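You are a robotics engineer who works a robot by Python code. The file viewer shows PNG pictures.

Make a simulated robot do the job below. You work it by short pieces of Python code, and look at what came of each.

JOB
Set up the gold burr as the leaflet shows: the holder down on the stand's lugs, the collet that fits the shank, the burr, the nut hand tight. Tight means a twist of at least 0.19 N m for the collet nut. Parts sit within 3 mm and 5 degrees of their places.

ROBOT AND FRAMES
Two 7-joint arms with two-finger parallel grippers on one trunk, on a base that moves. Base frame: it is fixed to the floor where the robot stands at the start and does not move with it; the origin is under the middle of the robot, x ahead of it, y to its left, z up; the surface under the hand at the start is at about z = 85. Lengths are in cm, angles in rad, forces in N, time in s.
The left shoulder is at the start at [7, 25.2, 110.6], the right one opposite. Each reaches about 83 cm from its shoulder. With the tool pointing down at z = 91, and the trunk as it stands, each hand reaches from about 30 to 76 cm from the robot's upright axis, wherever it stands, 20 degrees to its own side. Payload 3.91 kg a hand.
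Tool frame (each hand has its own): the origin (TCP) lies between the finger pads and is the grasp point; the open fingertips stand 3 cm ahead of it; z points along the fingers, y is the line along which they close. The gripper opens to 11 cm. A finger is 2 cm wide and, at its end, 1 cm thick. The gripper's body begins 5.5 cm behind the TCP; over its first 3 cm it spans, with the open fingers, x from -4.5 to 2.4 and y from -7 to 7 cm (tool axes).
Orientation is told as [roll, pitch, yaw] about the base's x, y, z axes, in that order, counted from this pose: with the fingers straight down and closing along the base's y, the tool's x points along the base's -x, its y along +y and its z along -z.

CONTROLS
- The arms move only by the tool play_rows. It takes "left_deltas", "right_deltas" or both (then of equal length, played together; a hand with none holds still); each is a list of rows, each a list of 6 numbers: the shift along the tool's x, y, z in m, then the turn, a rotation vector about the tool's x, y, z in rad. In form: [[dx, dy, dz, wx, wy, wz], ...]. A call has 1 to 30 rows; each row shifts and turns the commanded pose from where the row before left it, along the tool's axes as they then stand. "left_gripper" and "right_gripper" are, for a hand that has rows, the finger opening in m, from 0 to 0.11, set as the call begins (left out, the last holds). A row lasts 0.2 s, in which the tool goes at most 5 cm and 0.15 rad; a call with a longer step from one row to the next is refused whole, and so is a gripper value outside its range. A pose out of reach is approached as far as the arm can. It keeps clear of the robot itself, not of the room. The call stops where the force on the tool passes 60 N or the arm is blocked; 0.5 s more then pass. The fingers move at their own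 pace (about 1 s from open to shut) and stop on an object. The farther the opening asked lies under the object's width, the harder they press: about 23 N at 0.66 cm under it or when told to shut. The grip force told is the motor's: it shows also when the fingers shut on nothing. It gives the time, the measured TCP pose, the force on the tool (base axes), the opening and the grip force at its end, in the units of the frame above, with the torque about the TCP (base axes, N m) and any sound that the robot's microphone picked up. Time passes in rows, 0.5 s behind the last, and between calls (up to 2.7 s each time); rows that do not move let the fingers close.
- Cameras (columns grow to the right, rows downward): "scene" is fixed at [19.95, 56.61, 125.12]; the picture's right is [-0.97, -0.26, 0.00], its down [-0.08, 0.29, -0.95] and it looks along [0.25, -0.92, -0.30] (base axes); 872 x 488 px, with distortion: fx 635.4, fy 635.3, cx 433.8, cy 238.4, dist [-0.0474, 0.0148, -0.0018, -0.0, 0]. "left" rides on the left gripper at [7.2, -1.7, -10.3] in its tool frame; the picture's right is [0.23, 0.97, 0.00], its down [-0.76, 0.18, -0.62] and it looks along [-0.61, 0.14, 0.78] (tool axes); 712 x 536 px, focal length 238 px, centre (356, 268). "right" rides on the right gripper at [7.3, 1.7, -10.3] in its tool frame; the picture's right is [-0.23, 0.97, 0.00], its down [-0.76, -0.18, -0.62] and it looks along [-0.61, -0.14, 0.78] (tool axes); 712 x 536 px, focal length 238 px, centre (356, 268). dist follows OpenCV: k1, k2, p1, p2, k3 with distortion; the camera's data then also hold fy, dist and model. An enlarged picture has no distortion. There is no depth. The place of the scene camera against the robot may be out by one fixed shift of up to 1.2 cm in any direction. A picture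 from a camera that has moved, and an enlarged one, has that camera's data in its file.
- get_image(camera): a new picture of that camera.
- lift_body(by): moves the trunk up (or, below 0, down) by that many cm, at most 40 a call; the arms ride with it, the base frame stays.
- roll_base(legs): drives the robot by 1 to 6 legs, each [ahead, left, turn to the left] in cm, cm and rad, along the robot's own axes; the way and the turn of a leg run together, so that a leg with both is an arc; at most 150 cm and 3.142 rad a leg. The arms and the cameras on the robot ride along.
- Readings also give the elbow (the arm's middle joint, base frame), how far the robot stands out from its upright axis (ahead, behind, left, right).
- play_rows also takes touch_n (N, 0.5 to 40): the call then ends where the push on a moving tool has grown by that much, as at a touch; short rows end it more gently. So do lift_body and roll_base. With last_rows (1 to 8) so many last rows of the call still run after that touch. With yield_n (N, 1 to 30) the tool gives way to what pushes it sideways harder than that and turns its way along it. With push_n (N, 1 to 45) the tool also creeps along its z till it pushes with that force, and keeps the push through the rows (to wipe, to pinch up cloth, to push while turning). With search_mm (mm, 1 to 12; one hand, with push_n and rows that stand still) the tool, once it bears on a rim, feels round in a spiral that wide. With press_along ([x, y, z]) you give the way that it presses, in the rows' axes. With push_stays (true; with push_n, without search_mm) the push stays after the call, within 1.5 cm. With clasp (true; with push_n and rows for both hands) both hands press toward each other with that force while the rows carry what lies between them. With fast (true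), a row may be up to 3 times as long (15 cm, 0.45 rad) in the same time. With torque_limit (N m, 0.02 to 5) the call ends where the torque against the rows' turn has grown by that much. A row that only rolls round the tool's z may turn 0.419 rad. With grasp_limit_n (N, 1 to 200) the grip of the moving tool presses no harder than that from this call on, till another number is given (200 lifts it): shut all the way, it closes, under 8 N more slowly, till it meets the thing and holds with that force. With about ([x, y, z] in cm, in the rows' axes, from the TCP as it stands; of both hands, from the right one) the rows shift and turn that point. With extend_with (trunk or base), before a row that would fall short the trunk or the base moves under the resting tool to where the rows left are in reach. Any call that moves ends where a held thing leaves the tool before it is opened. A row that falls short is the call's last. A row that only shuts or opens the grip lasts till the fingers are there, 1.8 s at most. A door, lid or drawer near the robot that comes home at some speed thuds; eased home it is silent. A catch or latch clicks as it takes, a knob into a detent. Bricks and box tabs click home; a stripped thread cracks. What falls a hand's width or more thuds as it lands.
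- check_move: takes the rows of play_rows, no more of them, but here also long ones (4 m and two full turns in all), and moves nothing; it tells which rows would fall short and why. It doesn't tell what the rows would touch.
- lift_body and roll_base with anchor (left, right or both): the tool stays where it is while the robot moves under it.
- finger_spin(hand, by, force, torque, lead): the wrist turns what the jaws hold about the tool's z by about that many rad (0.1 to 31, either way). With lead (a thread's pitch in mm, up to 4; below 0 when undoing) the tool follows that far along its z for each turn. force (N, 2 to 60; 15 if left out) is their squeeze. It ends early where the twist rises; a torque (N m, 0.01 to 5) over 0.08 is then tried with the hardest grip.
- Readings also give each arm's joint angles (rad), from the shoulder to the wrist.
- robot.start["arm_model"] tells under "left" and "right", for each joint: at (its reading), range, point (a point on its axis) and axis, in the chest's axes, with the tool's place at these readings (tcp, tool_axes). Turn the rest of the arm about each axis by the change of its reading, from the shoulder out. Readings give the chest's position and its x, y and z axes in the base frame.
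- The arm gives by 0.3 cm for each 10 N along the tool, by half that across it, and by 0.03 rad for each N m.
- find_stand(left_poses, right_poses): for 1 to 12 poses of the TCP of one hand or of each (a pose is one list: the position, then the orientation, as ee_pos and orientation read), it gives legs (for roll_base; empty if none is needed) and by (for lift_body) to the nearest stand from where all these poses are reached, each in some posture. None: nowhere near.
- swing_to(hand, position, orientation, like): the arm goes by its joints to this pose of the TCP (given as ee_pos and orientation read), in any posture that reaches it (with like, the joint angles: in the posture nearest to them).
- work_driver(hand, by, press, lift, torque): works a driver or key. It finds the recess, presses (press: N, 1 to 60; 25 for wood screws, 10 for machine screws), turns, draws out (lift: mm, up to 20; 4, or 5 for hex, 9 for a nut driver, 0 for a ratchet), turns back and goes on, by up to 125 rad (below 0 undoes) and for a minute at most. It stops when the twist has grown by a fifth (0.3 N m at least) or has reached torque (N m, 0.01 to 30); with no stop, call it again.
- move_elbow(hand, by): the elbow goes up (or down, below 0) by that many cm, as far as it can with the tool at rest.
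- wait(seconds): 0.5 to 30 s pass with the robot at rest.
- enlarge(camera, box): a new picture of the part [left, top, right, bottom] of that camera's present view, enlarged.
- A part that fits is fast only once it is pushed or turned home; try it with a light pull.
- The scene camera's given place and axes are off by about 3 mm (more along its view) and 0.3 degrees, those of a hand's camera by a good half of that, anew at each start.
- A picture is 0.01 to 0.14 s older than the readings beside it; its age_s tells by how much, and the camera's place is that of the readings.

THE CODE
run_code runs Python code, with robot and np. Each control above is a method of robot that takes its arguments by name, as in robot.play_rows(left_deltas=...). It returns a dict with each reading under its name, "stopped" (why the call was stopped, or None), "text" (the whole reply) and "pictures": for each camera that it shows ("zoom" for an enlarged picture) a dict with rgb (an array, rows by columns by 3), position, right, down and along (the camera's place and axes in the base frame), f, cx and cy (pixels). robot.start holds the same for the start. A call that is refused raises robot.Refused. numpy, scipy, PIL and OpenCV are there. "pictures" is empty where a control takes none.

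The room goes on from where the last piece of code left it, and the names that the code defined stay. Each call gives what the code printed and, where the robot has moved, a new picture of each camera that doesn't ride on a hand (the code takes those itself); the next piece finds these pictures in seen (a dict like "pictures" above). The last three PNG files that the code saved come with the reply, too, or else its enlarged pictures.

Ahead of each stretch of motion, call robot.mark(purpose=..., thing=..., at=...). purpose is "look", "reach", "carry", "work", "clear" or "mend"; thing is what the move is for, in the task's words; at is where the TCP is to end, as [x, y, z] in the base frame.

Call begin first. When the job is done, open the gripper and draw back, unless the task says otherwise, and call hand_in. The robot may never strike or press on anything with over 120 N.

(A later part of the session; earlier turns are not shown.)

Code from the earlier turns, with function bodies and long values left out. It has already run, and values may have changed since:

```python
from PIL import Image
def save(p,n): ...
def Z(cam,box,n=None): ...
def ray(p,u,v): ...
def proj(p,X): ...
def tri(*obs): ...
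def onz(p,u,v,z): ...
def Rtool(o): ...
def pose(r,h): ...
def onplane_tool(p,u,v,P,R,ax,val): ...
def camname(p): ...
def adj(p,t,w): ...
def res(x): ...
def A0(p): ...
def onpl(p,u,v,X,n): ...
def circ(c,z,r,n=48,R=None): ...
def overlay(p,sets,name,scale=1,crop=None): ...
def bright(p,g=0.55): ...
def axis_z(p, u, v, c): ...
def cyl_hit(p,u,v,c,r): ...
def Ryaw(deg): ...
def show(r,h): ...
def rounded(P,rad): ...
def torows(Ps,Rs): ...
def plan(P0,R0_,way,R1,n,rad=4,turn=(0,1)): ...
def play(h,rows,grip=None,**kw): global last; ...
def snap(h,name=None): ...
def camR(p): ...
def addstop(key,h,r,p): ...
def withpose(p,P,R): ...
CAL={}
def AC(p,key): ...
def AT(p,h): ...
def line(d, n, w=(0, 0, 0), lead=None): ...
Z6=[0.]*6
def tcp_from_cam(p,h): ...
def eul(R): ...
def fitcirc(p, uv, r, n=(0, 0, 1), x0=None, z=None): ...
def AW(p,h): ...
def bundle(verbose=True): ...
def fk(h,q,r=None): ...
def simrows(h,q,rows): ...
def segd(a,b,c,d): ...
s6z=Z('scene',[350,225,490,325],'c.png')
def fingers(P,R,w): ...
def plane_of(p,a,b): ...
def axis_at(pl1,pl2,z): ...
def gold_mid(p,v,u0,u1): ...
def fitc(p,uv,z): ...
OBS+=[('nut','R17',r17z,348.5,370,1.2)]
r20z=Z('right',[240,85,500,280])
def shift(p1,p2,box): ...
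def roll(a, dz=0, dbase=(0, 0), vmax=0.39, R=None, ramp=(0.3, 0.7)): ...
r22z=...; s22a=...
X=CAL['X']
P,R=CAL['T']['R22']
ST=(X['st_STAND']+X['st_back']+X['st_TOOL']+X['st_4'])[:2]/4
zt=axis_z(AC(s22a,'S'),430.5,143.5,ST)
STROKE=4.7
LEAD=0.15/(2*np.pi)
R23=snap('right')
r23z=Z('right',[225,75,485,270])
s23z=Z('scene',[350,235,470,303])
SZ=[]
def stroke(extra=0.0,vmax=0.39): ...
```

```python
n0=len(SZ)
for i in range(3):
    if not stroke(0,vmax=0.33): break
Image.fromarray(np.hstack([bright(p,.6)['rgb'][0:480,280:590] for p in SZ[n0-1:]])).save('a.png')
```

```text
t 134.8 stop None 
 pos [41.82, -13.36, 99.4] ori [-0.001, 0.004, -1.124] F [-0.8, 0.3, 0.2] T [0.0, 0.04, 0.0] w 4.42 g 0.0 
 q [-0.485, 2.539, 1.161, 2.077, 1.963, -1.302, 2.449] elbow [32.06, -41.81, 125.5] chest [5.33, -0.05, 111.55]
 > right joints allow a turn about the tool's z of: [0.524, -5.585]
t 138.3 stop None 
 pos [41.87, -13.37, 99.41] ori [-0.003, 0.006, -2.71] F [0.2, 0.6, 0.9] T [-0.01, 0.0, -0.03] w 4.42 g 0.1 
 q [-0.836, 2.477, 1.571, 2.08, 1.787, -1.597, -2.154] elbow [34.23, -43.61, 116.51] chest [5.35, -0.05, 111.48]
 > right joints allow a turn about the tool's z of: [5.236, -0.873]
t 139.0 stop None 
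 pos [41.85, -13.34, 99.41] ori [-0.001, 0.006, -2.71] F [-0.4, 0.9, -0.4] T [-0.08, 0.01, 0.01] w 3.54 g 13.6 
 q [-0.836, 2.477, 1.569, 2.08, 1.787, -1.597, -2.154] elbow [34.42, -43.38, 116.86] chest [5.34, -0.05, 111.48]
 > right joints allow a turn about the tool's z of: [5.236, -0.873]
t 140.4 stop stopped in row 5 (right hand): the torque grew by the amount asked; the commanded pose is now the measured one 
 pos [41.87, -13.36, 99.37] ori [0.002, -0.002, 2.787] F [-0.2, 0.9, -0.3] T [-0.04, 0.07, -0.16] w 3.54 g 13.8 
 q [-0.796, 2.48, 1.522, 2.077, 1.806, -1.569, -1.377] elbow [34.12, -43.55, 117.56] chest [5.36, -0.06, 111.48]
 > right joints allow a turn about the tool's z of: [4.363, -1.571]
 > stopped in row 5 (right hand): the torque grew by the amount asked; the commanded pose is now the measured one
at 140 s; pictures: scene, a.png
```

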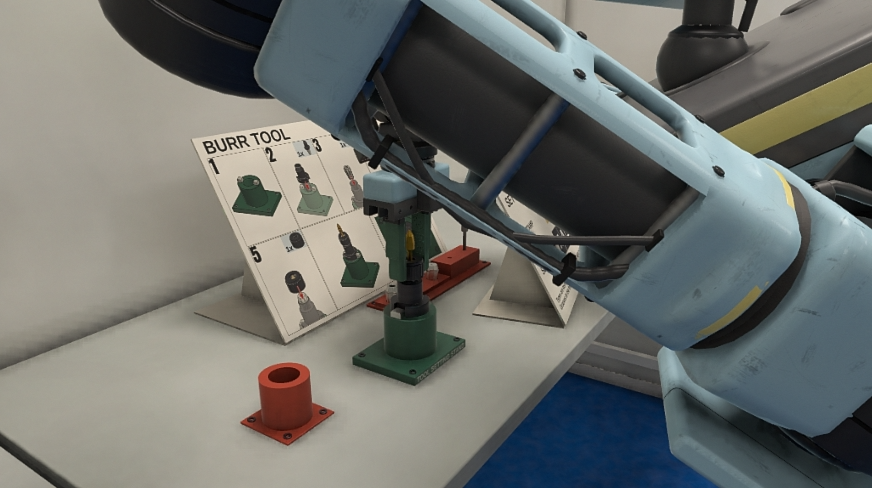

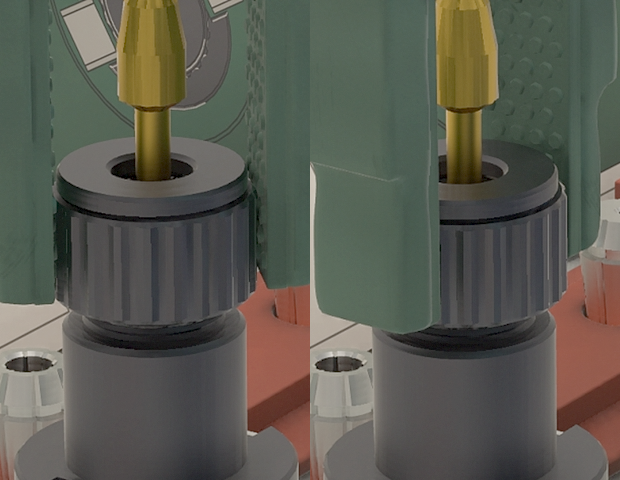

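```python
k0=Z('right',[300,185,410,268])
robot.mark(purpose='work',thing='collet nut',at=[41.9,-13.35,99.37])
rows=[Z6]*2+[[0,0,0,0,0,0.012]]*26
r24=play('right',rows,0.0,grasp_limit_n=200,torque_limit=0.42)
k1=Z('right',[300,185,410,268])
Image.fromarray(np.hstack([bright(p,.6)['rgb'] for p in (k0,k1)])).save('a.png')
```

```text
t 147.1 stop None 
 pos [41.83, -13.35, 99.37] ori [0.001, 0.001, 2.49] F [-0.5, -0.2, 0.3] T [-0.01, 0.01, 0.39] w 3.53 g 22.6 
 q [-0.759, 2.484, 1.48, 2.079, 1.82, -1.539, -1.086] elbow [34.18, -43.38, 118.43] chest [5.34, -0.05, 111.49]
 > right joints allow a turn about the tool's z of: [4.189, -1.92]
at 147 s; pictures: scene, a.png
```

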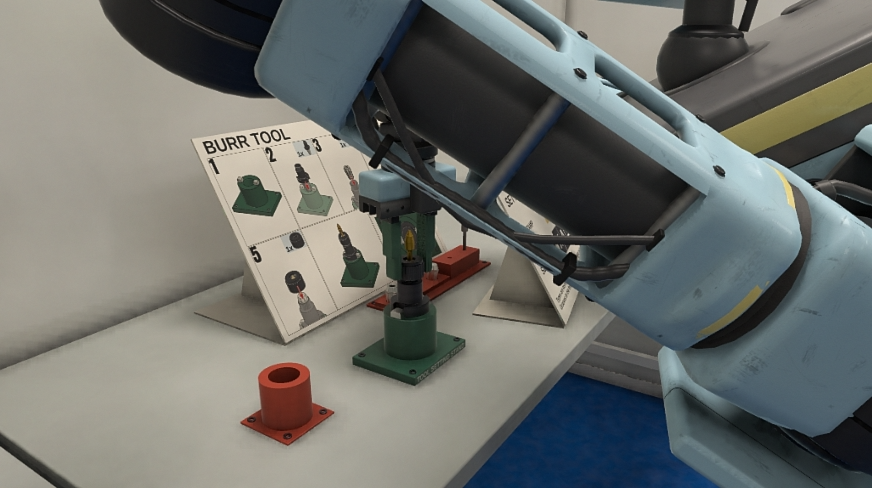

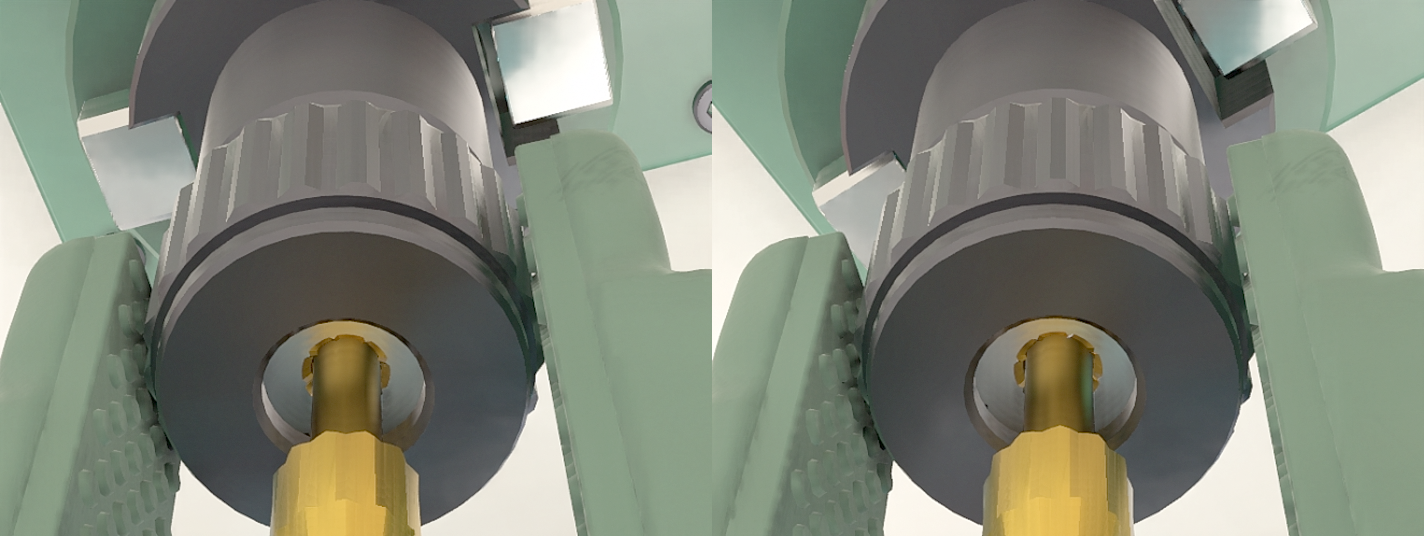

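```python
robot.mark(purpose='clear',thing='collet nut',at=[41,-25,115])
r=play('right',[Z6],0.055)
P,R=pose(r,'right')
rows=plan(P,R,[[P[0],P[1],111],[41,-25,115]],R,12,rad=4)
ck=robot.check_move(right_deltas=rows)['text'];print(np.abs(np.array(rows)).max(0),ck)
if ck=='every row is in reach': r25=play('right',rows)
f1=Z('scene',[300,218,530,347]);save(bright(f1,.7),'a.png')
f2=Z('scene',[350,235,470,303])
f3=Z('scene',[350,225,490,325])
print('holder vs just seated',shift(s6z,f3,(430,340,495,450)),shift(s6z,f3,(285,340,370,460)))
f4=Z('left',[205,55,325,145]);save(bright(f4,.7),'b.png')
f5=Z('scene',[320,215,460,294]);save(bright(f5,.7),'c.png')
```

```text
t 147.6 stop None 
 pos [41.84, -13.35, 99.37] ori [0.0, 0.003, 2.482] F [0.2, -0.4, 0.1] T [-0.04, -0.02, 0.0] w 5.55 g 0.1 
 q [-0.759, 2.484, 1.48, 2.079, 1.82, -1.539, -1.077] elbow [34.18, -43.38, 118.43] chest [5.34, -0.05, 111.49]
 > right joints allow a turn about the tool's z of: [4.189, -1.92]
[0.015 0.022 0.028 0.    0.    0.   ] every row is in reach
t 150.4 stop None 
 pos [41.08, -25.08, 114.93] ori [0.0, 0.003, 2.482] F [-0.9, 0.0, 0.8] T [0.03, -0.01, -0.01] w 5.55 g 0.1 
 q [-0.361, 2.232, 1.443, 1.934, 2.128, -1.812, -1.417] elbow [24.97, -49.7, 124.9] chest [5.17, -0.09, 111.7]
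 > right joints allow a turn about the tool's z of: [4.712, -1.571]
holder vs just seated (0, 0, 0.89) (0, 0, 0.98)
at 150 s; pictures: scene, a.png, b.png, c.png
```

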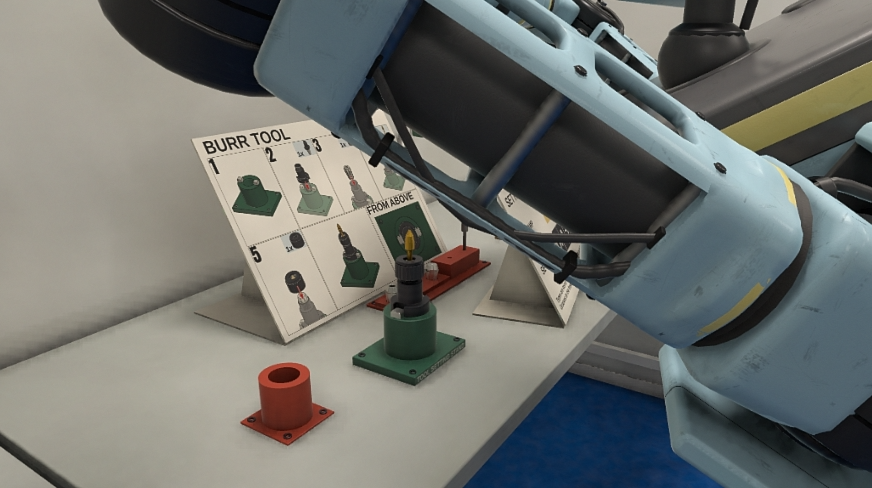

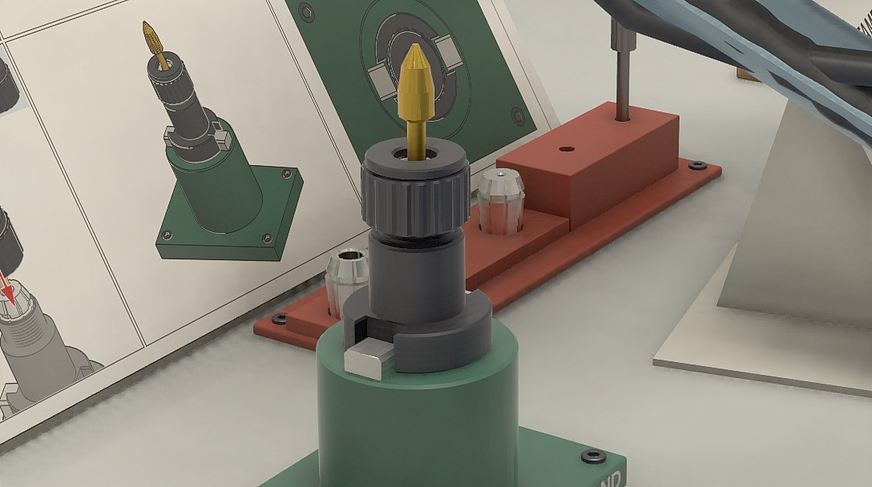

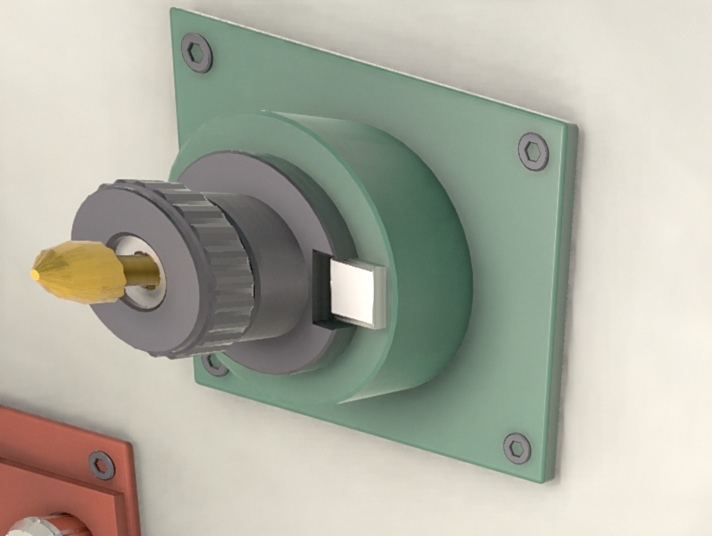

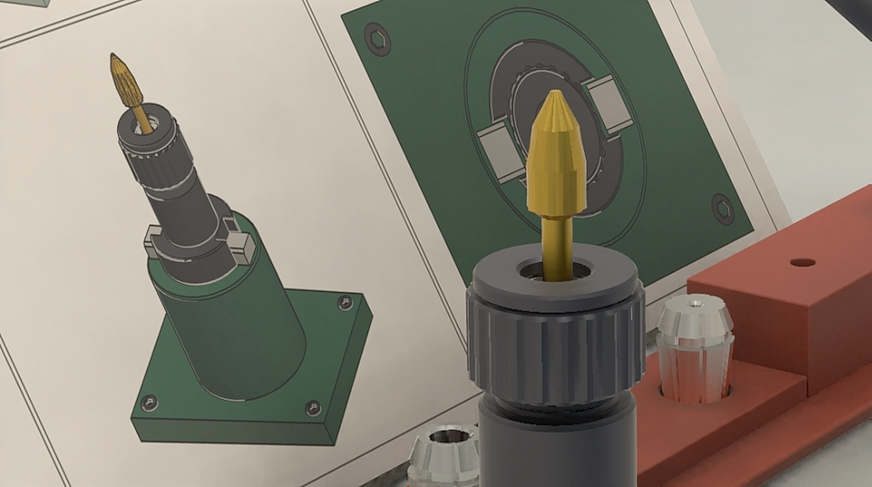

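Request:
hand_in()

```text
Handed in.
```

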